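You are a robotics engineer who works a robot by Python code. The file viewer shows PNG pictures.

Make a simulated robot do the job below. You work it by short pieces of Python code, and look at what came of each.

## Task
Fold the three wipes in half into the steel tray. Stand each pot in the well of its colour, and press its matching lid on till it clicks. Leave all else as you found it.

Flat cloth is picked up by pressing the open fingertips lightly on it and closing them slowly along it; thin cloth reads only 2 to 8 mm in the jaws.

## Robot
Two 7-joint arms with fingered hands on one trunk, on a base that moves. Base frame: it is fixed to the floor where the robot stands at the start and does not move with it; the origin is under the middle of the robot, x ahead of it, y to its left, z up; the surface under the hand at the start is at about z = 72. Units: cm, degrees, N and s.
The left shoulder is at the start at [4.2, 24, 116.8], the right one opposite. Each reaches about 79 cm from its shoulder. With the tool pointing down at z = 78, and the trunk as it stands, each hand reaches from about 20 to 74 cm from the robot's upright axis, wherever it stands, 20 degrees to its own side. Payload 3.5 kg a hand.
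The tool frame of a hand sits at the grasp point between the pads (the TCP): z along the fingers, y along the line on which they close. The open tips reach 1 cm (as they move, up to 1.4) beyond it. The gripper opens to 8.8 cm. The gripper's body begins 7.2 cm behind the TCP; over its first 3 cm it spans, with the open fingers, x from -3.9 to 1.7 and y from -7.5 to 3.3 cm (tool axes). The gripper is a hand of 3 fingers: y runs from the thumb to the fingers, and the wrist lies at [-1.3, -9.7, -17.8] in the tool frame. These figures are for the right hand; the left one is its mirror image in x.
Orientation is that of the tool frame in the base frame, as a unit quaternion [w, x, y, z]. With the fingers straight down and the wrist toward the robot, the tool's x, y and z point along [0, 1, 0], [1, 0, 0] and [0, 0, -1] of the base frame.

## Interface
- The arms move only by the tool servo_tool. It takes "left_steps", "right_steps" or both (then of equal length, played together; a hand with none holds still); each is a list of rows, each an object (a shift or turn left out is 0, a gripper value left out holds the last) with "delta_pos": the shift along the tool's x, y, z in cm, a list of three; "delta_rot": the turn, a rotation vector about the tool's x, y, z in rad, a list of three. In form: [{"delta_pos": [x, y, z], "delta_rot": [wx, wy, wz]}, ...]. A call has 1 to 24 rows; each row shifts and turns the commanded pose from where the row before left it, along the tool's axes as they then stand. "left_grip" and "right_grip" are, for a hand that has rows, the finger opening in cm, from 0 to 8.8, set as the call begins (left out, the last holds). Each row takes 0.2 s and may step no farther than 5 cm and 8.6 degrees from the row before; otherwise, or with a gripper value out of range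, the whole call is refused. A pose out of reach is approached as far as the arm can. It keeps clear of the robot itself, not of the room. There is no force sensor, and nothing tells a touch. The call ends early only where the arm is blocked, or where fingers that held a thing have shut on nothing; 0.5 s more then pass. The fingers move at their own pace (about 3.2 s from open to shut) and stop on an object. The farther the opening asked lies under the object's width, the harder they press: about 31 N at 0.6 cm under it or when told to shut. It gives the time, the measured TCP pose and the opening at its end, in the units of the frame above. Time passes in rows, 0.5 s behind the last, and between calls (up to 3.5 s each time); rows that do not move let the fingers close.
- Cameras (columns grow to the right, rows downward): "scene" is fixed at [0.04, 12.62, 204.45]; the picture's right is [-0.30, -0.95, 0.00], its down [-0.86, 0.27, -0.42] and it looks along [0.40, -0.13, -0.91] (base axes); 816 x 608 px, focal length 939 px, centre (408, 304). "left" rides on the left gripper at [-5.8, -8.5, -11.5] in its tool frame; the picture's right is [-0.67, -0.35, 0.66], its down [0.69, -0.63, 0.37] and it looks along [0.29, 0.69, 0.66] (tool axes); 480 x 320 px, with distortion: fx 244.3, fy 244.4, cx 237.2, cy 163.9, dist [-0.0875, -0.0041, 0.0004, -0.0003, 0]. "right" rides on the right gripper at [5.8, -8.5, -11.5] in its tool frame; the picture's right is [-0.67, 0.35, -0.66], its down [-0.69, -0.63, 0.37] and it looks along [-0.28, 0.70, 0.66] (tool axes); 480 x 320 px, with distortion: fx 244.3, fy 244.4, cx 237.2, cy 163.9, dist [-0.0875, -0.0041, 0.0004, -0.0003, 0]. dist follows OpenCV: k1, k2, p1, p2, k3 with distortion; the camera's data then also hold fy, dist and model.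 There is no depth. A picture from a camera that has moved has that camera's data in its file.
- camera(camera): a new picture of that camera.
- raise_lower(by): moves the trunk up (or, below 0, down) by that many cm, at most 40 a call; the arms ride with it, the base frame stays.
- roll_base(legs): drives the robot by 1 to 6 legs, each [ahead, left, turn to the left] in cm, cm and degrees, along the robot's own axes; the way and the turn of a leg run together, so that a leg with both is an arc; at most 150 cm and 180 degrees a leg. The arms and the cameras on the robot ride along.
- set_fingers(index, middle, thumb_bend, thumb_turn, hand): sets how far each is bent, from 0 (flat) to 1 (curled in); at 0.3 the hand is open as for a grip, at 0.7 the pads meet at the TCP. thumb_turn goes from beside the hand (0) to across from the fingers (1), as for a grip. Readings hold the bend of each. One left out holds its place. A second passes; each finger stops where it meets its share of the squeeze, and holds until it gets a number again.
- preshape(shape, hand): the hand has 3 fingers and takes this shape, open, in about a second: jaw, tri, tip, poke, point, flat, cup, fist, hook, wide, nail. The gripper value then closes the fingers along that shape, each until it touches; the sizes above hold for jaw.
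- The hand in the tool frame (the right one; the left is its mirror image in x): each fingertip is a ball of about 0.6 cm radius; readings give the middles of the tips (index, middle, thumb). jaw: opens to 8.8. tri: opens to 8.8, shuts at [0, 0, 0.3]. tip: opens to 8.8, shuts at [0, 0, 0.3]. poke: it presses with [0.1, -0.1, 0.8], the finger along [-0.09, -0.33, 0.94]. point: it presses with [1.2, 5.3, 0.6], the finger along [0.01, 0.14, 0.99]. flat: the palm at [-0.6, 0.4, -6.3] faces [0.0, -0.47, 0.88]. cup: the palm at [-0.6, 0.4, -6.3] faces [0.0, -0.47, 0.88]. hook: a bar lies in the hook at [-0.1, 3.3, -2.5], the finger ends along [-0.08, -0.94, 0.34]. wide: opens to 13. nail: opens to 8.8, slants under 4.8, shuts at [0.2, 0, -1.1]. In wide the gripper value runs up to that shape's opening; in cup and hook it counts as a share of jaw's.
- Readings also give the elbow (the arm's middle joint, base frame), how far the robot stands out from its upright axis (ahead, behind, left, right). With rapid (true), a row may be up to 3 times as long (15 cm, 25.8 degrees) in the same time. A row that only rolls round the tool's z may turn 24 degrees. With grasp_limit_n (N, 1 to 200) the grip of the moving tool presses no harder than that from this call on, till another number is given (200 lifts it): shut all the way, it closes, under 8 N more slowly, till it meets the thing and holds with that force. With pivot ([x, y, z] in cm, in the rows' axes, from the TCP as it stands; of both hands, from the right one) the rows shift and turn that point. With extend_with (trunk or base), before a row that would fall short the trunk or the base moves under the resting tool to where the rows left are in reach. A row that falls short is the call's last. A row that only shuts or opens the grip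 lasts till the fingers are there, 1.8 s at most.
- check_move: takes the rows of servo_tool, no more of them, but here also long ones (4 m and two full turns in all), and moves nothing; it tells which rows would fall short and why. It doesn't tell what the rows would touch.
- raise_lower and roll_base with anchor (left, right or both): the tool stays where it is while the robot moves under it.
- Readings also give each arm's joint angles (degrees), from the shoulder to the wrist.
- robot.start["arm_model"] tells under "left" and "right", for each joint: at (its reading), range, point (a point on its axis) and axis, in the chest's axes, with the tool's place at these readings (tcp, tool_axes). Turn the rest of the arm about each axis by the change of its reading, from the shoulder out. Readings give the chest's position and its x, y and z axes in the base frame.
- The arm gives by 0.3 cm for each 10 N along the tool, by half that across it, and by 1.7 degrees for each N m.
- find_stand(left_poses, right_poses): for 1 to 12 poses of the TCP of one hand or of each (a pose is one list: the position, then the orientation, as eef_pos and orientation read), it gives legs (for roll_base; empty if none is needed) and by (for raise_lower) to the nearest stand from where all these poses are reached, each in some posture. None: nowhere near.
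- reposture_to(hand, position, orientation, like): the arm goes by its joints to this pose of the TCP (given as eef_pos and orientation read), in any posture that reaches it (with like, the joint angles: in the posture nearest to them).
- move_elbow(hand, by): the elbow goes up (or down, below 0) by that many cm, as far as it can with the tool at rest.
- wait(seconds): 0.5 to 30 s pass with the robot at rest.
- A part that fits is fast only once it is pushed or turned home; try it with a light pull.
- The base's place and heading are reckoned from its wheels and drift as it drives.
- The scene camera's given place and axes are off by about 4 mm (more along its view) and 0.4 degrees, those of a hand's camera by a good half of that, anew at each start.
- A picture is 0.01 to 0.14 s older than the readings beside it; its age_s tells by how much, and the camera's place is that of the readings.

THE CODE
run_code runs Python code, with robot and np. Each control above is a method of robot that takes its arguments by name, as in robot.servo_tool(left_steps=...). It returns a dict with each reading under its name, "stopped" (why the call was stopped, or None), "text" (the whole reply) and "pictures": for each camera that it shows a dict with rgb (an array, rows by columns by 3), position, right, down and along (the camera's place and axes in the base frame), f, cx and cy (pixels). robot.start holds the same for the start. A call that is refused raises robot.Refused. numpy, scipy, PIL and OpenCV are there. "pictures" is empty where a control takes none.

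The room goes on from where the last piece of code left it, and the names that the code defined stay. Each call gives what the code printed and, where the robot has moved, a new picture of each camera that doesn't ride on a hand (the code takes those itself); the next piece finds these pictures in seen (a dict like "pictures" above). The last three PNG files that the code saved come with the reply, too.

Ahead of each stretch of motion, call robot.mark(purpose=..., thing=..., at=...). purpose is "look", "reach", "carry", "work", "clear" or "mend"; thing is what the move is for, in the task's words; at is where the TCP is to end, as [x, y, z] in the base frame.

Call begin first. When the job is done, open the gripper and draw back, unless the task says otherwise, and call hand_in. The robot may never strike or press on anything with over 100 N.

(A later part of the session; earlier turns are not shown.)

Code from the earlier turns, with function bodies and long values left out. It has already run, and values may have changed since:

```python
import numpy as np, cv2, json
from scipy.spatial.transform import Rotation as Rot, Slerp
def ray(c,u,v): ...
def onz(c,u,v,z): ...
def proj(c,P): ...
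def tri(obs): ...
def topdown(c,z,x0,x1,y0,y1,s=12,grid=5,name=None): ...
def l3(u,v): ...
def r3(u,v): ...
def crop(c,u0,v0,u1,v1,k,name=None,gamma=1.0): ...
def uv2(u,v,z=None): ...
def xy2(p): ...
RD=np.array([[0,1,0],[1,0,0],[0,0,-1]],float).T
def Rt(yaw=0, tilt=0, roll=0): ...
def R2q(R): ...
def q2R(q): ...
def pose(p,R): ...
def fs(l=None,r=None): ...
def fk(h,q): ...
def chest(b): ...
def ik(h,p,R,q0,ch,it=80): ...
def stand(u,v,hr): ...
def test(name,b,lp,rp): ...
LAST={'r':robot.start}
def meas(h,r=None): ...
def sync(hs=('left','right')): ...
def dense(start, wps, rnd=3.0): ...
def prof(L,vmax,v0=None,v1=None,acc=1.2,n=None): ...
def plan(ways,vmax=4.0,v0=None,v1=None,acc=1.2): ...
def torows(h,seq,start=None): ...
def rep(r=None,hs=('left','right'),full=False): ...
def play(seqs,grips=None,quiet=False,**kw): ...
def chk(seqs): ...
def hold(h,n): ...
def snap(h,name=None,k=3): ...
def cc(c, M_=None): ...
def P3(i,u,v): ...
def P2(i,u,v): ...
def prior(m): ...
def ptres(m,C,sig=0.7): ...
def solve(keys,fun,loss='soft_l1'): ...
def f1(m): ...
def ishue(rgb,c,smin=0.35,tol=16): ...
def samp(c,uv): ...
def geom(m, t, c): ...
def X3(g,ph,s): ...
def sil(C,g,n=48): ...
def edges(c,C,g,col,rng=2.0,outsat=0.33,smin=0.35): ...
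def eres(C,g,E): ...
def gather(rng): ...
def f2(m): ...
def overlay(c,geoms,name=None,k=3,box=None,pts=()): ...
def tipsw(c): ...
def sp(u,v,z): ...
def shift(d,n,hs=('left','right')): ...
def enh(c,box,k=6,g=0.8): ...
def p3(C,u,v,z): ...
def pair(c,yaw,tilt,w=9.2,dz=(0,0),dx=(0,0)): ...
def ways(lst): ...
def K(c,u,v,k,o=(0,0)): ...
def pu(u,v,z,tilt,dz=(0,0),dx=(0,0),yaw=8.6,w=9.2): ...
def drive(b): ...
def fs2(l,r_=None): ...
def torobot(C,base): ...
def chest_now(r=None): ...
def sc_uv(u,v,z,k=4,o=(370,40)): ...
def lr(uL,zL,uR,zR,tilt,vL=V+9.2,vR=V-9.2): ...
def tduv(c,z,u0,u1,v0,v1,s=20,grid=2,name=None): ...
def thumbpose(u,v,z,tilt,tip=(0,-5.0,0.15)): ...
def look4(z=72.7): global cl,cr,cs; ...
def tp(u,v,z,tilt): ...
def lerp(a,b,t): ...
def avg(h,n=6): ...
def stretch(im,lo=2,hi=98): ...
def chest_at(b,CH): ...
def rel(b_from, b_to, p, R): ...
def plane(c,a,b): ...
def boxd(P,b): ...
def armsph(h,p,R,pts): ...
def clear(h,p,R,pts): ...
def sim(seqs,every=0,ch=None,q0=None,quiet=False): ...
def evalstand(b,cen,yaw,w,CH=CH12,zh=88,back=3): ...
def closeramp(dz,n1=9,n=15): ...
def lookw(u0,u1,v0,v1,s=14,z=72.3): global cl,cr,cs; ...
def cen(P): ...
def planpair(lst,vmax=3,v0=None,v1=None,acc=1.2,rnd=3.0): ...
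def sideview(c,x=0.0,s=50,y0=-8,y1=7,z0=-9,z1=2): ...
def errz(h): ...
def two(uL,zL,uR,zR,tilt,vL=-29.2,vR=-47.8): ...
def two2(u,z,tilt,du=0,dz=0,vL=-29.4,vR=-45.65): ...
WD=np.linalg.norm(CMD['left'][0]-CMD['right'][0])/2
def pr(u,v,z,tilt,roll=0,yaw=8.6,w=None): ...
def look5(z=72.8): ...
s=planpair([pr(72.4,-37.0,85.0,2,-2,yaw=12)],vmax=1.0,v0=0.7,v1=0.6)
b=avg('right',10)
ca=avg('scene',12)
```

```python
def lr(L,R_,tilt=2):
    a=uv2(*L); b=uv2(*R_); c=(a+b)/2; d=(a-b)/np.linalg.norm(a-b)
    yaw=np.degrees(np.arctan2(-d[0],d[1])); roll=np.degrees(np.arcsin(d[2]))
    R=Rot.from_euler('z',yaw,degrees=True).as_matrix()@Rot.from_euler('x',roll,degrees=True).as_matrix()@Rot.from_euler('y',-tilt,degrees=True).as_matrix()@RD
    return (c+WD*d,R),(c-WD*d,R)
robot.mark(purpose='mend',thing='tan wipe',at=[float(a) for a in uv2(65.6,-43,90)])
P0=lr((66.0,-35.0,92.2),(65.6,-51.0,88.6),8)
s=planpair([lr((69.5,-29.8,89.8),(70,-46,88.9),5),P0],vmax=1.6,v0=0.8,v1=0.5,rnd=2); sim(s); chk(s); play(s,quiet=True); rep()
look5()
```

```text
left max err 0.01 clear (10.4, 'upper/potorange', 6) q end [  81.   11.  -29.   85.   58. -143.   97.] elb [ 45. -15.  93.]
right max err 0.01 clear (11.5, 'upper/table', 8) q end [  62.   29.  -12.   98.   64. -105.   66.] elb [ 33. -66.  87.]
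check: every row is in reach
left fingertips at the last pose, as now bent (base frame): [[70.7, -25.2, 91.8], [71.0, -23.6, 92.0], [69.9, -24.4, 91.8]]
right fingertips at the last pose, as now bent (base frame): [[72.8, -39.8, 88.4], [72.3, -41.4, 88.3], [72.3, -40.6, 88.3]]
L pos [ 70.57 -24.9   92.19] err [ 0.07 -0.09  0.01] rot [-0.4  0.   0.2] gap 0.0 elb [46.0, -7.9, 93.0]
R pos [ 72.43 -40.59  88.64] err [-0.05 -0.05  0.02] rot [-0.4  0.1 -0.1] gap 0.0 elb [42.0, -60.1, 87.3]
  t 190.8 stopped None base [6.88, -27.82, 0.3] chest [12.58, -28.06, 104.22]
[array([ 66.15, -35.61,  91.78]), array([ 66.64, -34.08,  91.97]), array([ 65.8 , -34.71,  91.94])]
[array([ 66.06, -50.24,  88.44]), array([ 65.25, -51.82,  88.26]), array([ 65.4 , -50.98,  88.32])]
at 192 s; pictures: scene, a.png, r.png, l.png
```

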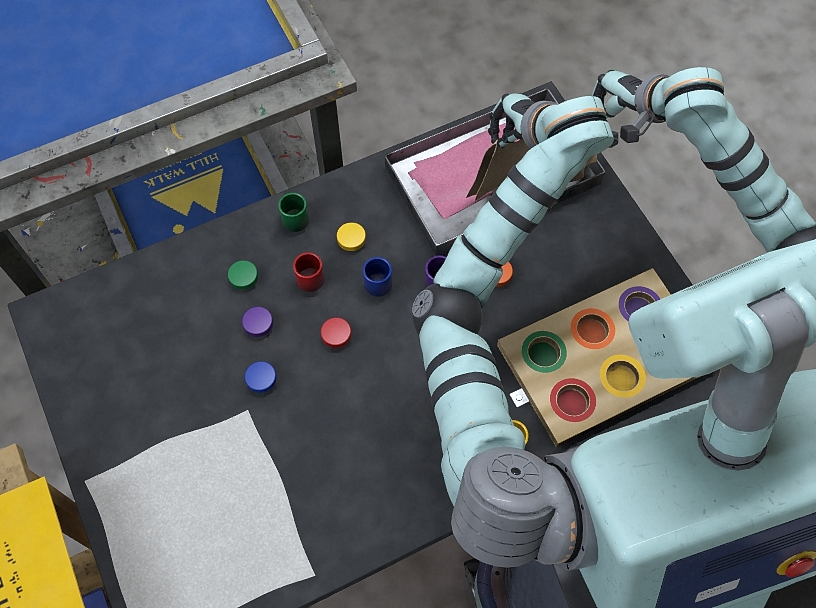

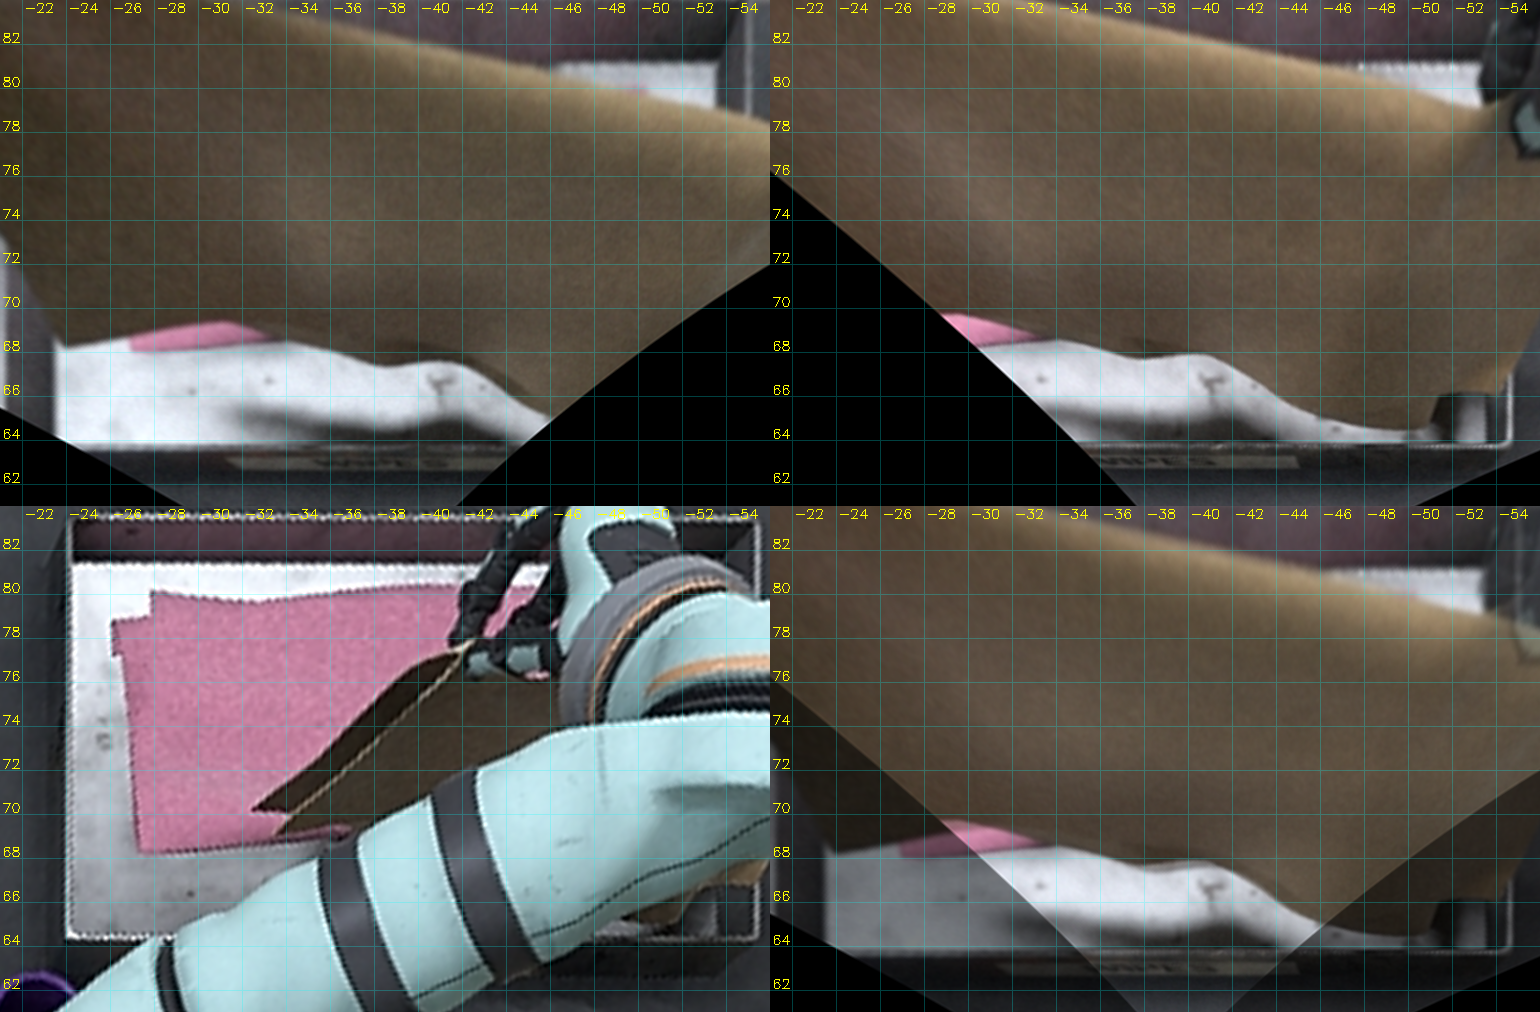

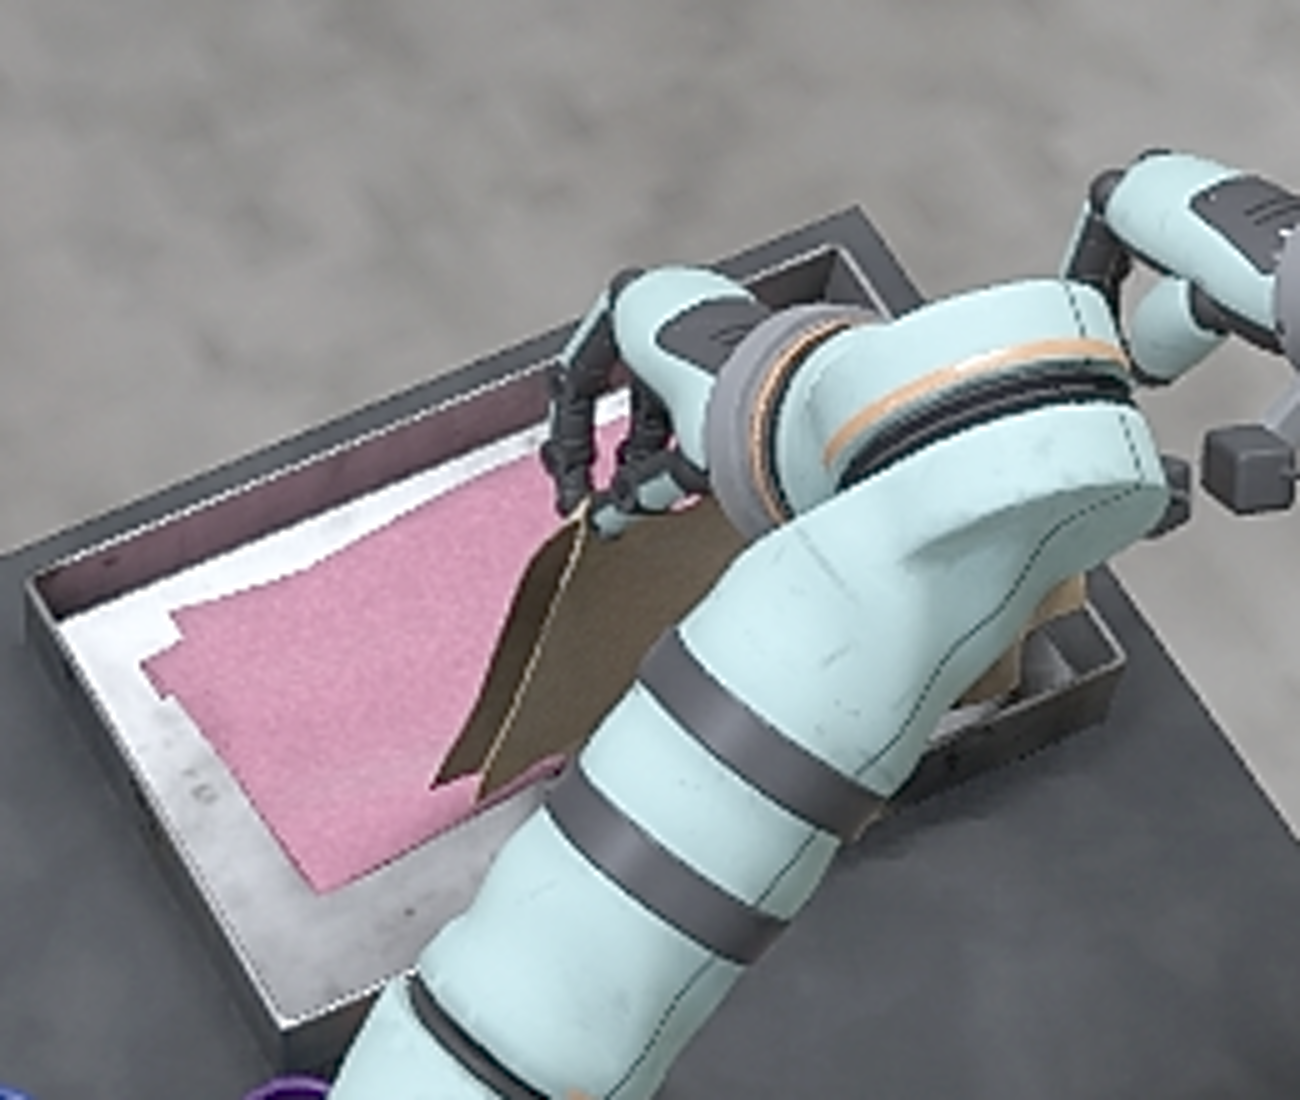

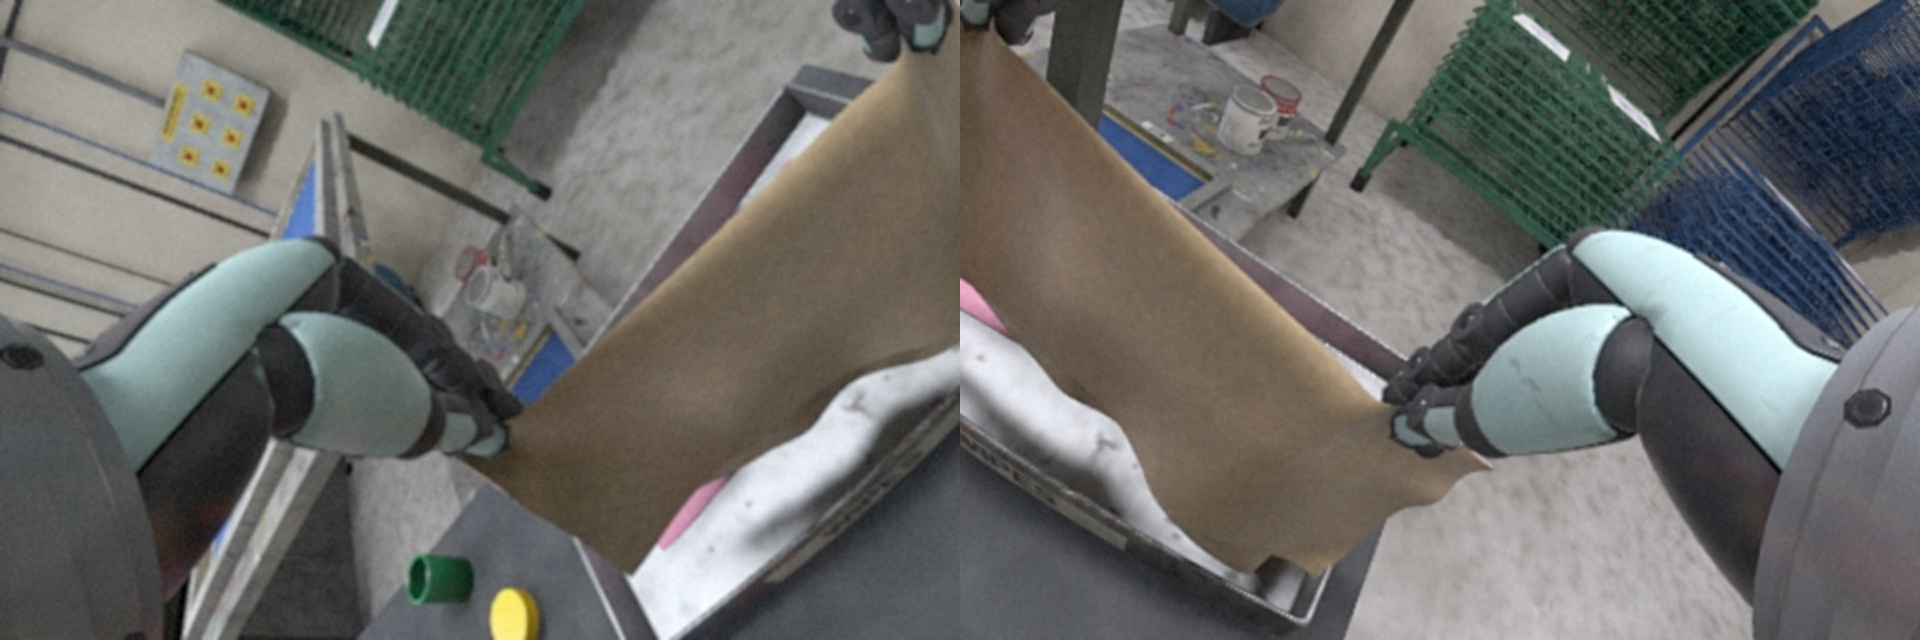

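```python
robot.mark(purpose='work',thing='tan wipe',at=[float(a) for a in uv2(75,-37,76)])
print(LAST['r']['left_fingertips'],LAST['r']['right_fingertips'])
P1=lr((65.4,-35.3,90.2),(65.0,-51.2,86.7),6); P2=lr((66.4,-31.9,88.8),(70.2,-47.4,85.9),4)
s=planpair([P1,P2],vmax=1.0,v0=0.7,v1=0.5,rnd=0.8); sim(s); chk(s); play(s,quiet=True); rep(full=True)
look5()
```

```text
[[-0.51, 0.06, 0.32], [1.03, 0.5, 0.52], [0.39, -0.31, 0.3]] [[0.68, 0.44, 0.42], [-0.92, -0.3, 0.15], [-0.09, -0.19, 0.28]]
left max err 0.01 clear (9.1, 'upper/potorange', 11) q end [  77.    8.  -23.   81.   56. -153.  111.] elb [ 43. -16.  91.]
right max err 0.01 clear (11.1, 'upper/table', 2) q end [ 71.  24. -15.  75.  69. -93.  41.] elb [ 36. -63.  90.]
check: every row is in reach
left fingertips at the last pose, as now bent (base frame): [[70.6, -22.0, 88.4], [70.5, -20.4, 88.5], [70.0, -21.2, 88.6]]
right fingertips at the last pose, as now bent (base frame): [[76.6, -35.6, 85.7], [76.5, -37.3, 85.6], [76.3, -36.5, 85.6]]
L pos [ 70.51 -21.65  88.8 ] err [ 0.09 -0.05 -0.  ] rot [-0.1  0.   0.1] gap 0.0 elb [45.7, -7.5, 91.9] q [79.3, 11.7, -28.3, 81.4, 66.3, -155.6, 118.4] tips [[-0.51, 0.06, 0.32], [1.03, 0.5, 0.52], [0.39, -0.31, 0.3]] bend [0.71, 0.69, 0.7, 1.0]
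R pos [ 76.48 -36.37  85.93] err [-0.02  0.01  0.03] rot [-0.2  0.1 -0.1] gap 0.0 elb [44.8, -56.4, 90.2] q [71.3, 24.3, -15.5, 75.9, 69.0, -94.4, 42.1] tips [[0.6, 0.3, 0.35], [-0.92, -0.3, 0.15], [-0.13, -0.22, 0.3]] bend [0.7, 0.73, 0.7, 1.0]
  t 195.0 stopped None base [6.88, -27.82, 0.3] chest [12.66, -28.06, 104.14]
[array([ 66.67, -32.36,  88.4 ]), array([ 66.74, -30.75,  88.51]), array([ 66.09, -31.59,  88.55])]
[array([ 70.34, -46.69,  85.71]), array([ 70.11, -48.32,  85.6 ]), array([ 70.  , -47.51,  85.6 ])]
at 196 s; pictures: scene, a.png, r.png, l.png
```

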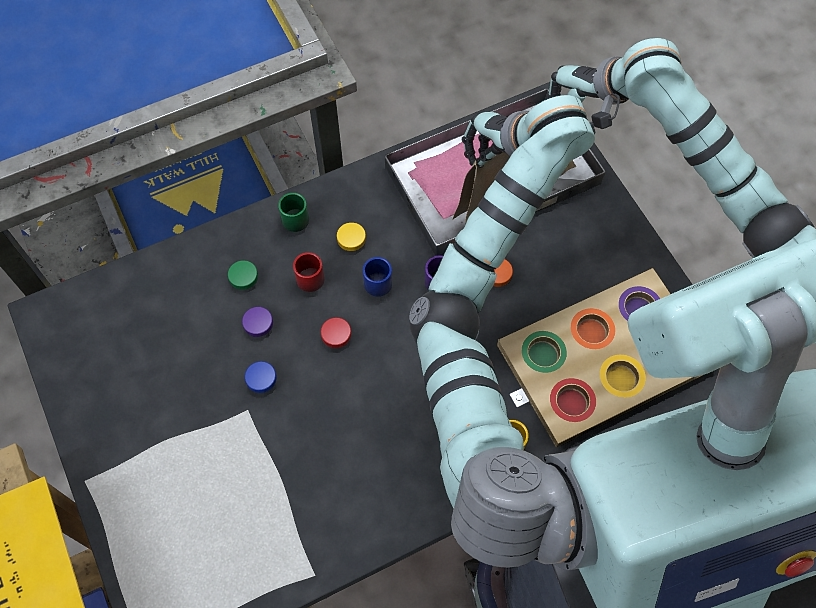

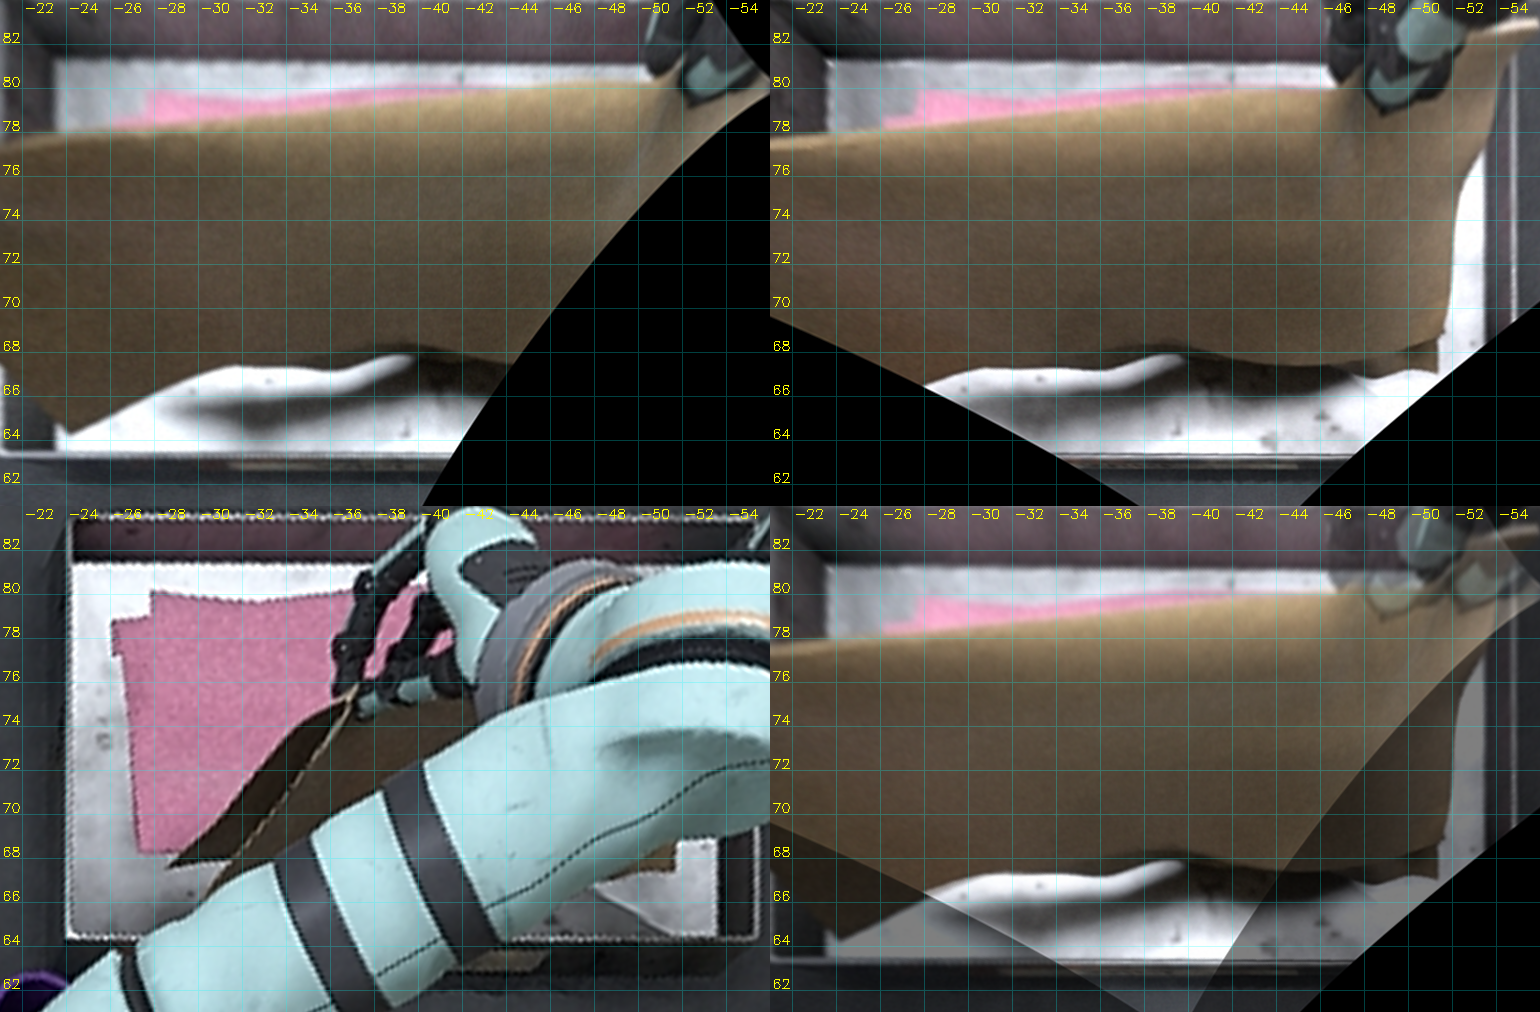

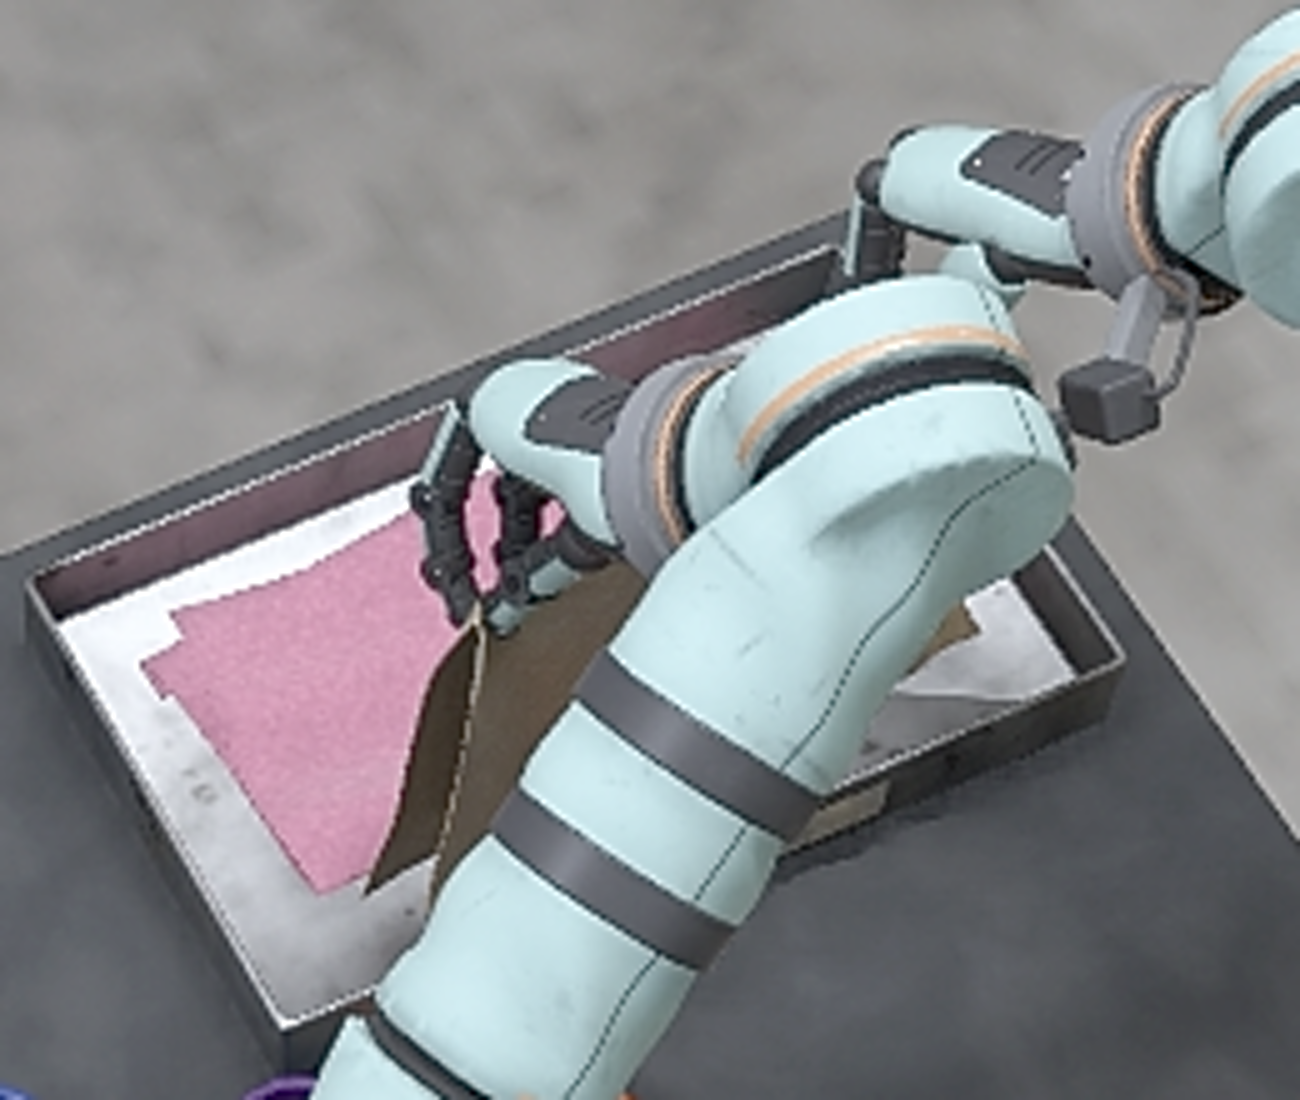

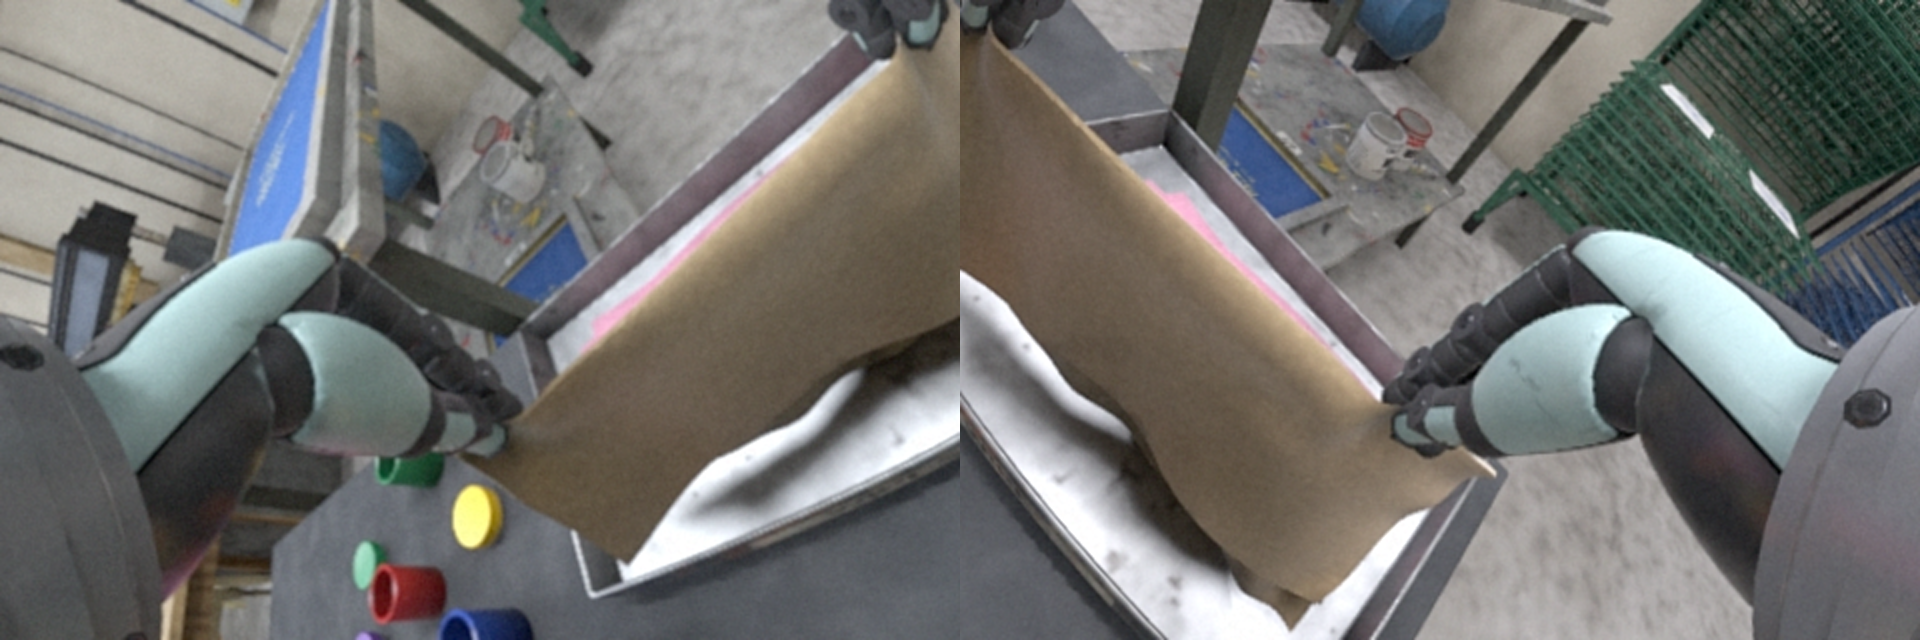

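```python
P3=lr((65.8,-30.5,86.3),(69.3,-46.4,85.3),3); P4=lr((69.8,-29.4,84.5),(71.2,-45.6,84.1),2)
s=planpair([P3,P4],vmax=1.0,v0=0.7,v1=0.5,rnd=0.8); sim(s); chk(s); play(s,quiet=True); rep(full=True)
look5()
```

```text
left max err 0.00 clear (9.4, 'upper/potorange', 2) q end [  74.   25.  -33.   84.   60. -120.   97.] elb [45. -7. 91.]
right max err 0.01 clear (12.4, 'upper/rack', 9) q end [ 74.  20. -22.  72.  56. -96.  53.] elb [ 37. -60.  91.]
check: every row is in reach
left fingertips at the last pose, as now bent (base frame): [[73.5, -19.1, 84.2], [73.7, -17.5, 84.0], [73.0, -18.3, 84.2]]
right fingertips at the last pose, as now bent (base frame): [[77.4, -33.8, 83.8], [77.1, -35.4, 84.0], [77.0, -34.7, 83.8]]
L pos [ 73.46 -18.65  84.53] err [ 0.05 -0.01  0.03] rot [-0.   0.2  0.1] gap 0.0 elb [45.2, -0.6, 91.1] q [74.4, 24.1, -32.3, 84.2, 59.6, -121.8, 97.1] tips [[-0.54, -0.1, 0.21], [1.03, 0.5, 0.52], [0.38, -0.19, 0.34]] bend [0.71, 0.69, 0.7, 1.0]
R pos [ 77.22 -34.38  84.12] err [0.   0.05 0.02] rot [-0.1  0.3  0.3] gap 0.0 elb [45.4, -53.6, 90.8] q [74.4, 20.2, -22.3, 72.9, 56.5, -97.2, 52.8] tips [[0.6, 0.43, 0.43], [-0.92, -0.3, 0.15], [-0.02, -0.21, 0.33]] bend [0.69, 0.73, 0.7, 1.0]
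  t 198.0 stopped None base [6.88, -27.82, 0.3] chest [12.67, -28.01, 104.14]
[array([ 69.8 , -29.97,  84.3 ]), array([ 70.27, -28.34,  84.05]), array([ 69.63, -29.05,  84.19])]
[array([ 71.6 , -44.89,  83.72]), array([ 71.  , -46.48,  83.94]), array([ 71.01, -45.57,  83.78])]
at 199 s; pictures: scene, a.png, r.png, l.png
```

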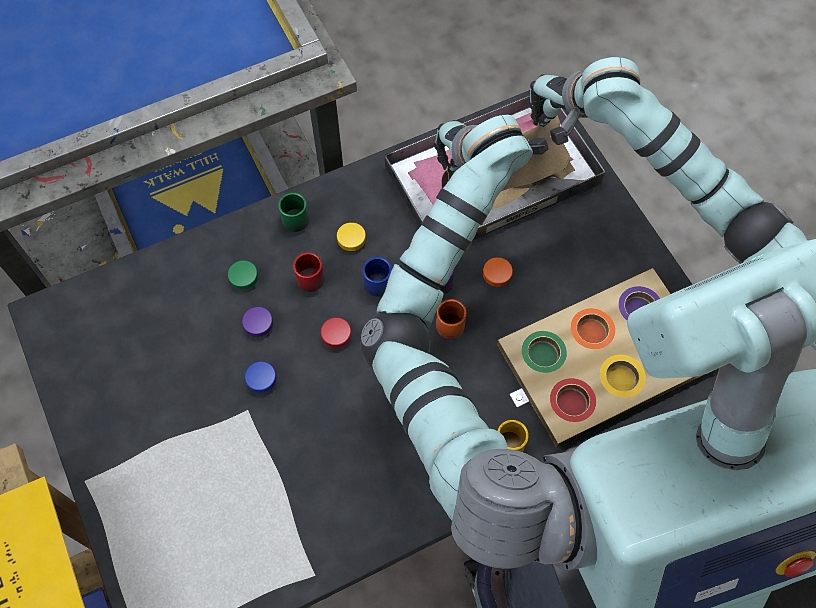

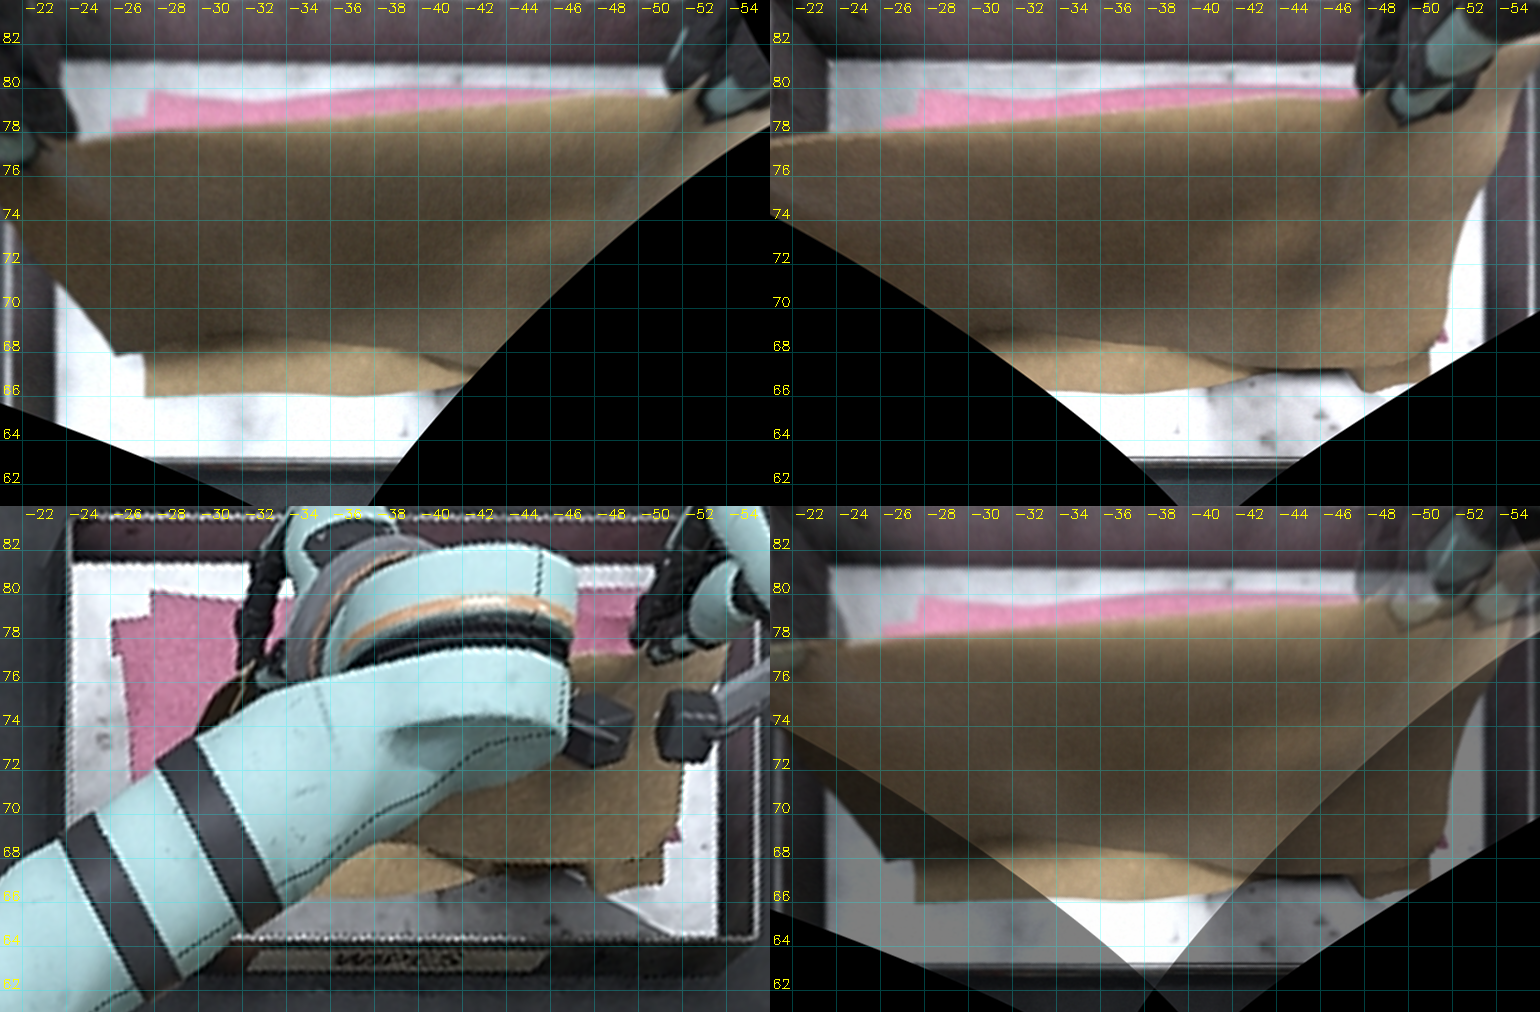

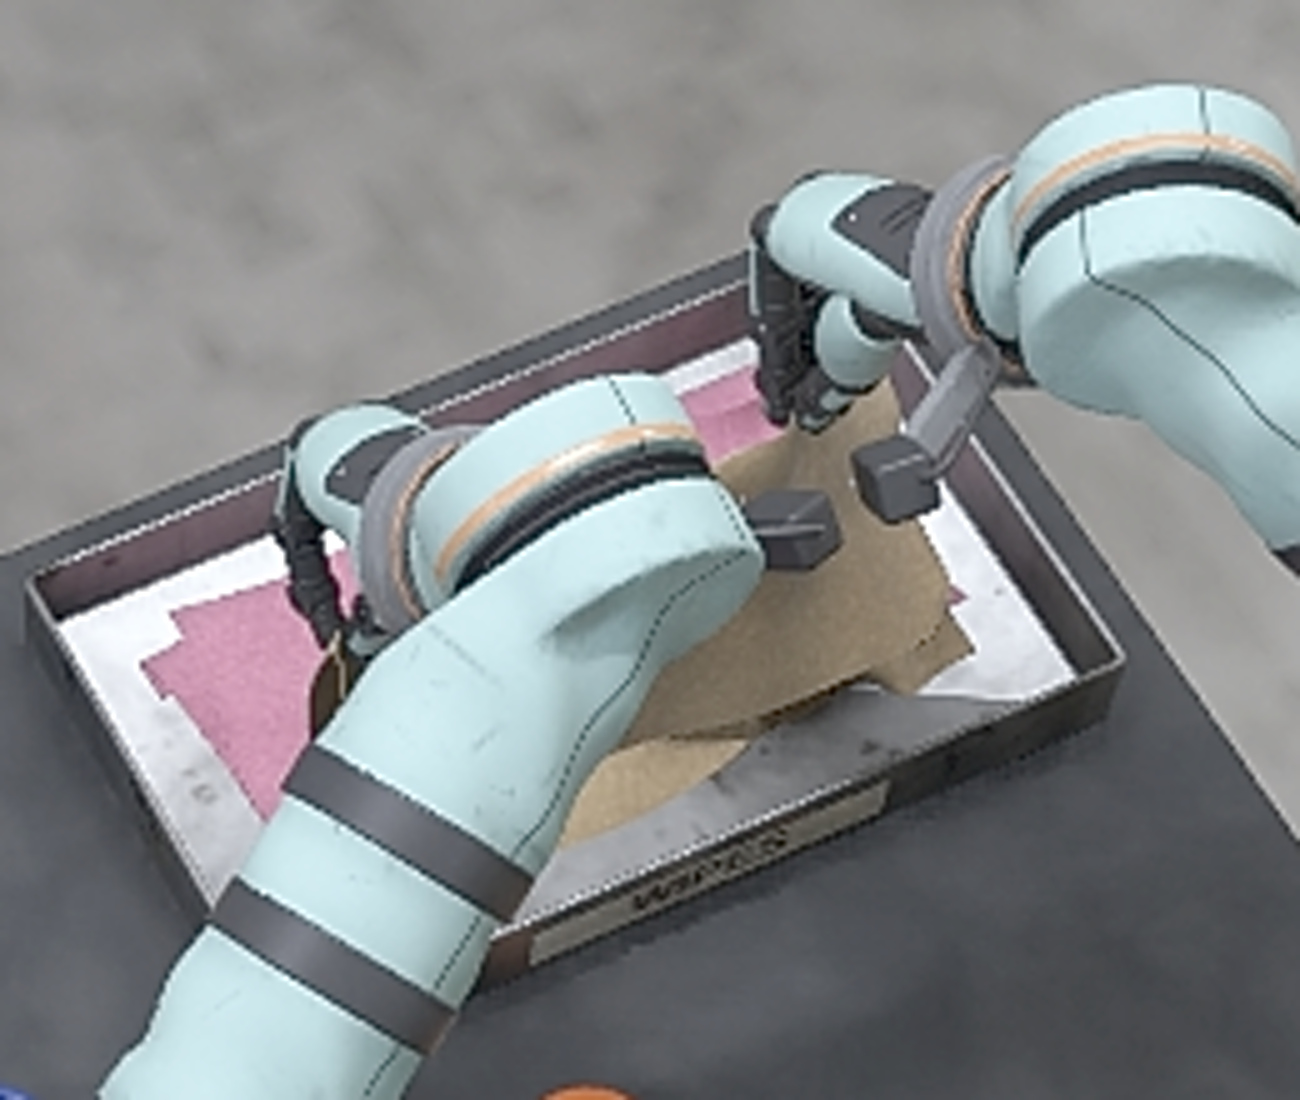

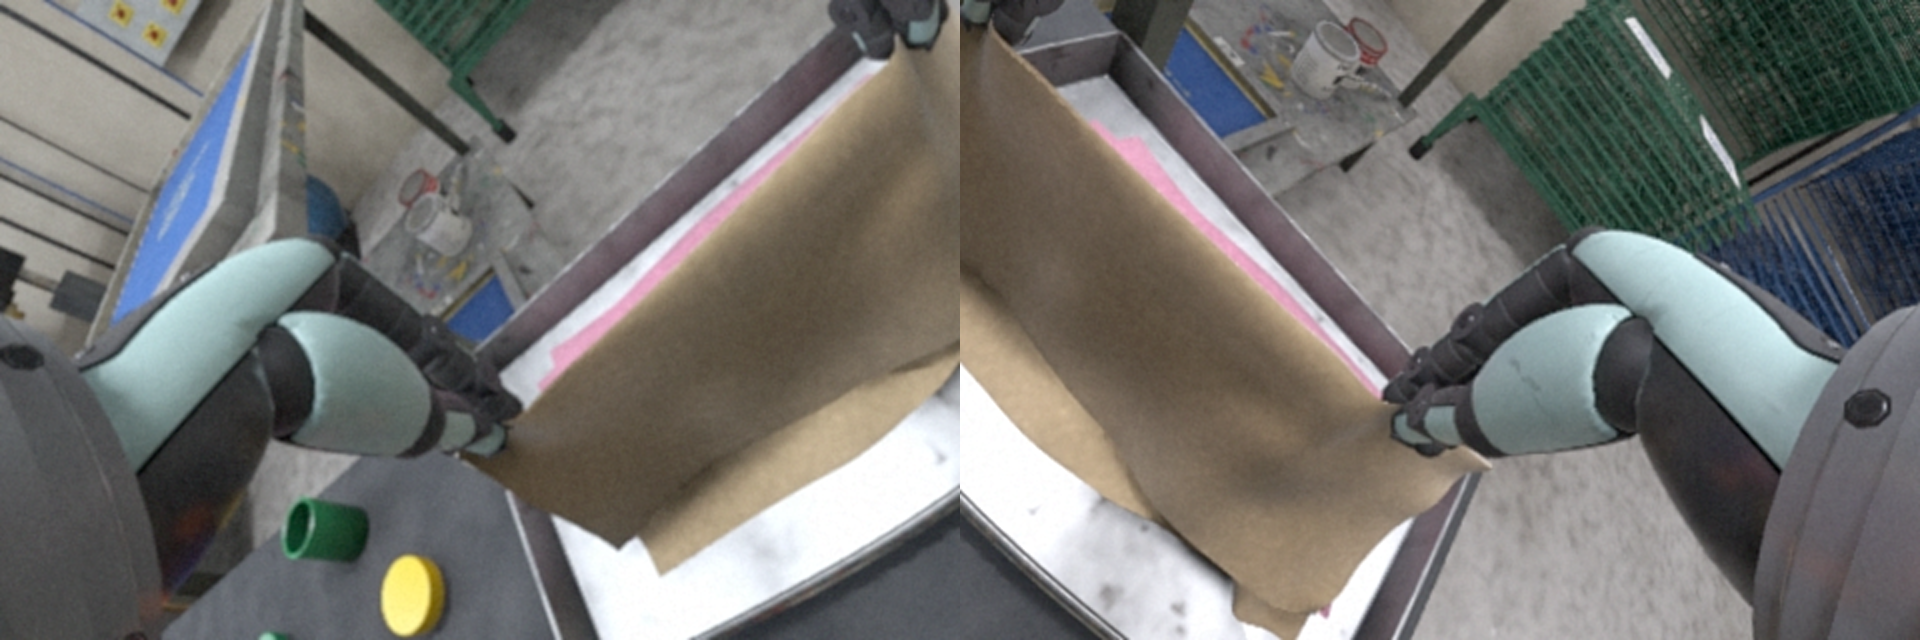

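```python
P5=lr((69.0,-29.2,83.7),(72.5,-45.1,84.9),2)
s=planpair([P5],vmax=0.9,v0=0.6,v1=0.5); chk(s); play(s,quiet=True); rep()
look5()
```

```text
check: every row is in reach
left fingertips at the last pose, as now bent (base frame): [[72.7, -19.1, 83.5], [72.7, -17.5, 83.1], [72.3, -18.3, 83.4]]
right fingertips at the last pose, as now bent (base frame): [[78.6, -33.1, 84.5], [78.4, -34.7, 84.9], [78.3, -33.9, 84.6]]
L pos [ 72.66 -18.56  83.74] err [0.06 0.03 0.04] rot [-0.2 -0.1 -0.1] gap 0.0 elb [44.4, -0.1, 89.6]
R pos [ 78.39 -33.67  84.93] err [-0.03  0.05  0.03] rot [-0.1 -0.  -0.1] gap 0.0 elb [46.3, -52.7, 92.5]
  t 200.6 stopped None base [6.88, -27.82, 0.3] chest [12.66, -27.98, 104.14]
[array([ 69.1 , -29.78,  83.57]), array([ 69.36, -28.14,  83.16]), array([ 68.82, -28.91,  83.37])]
[array([ 72.79, -44.36,  84.47]), array([ 72.38, -45.98,  84.84]), array([ 72.45, -45.19,  84.62])]
at 205 s; pictures: scene, a.png, r.png, l.png
```

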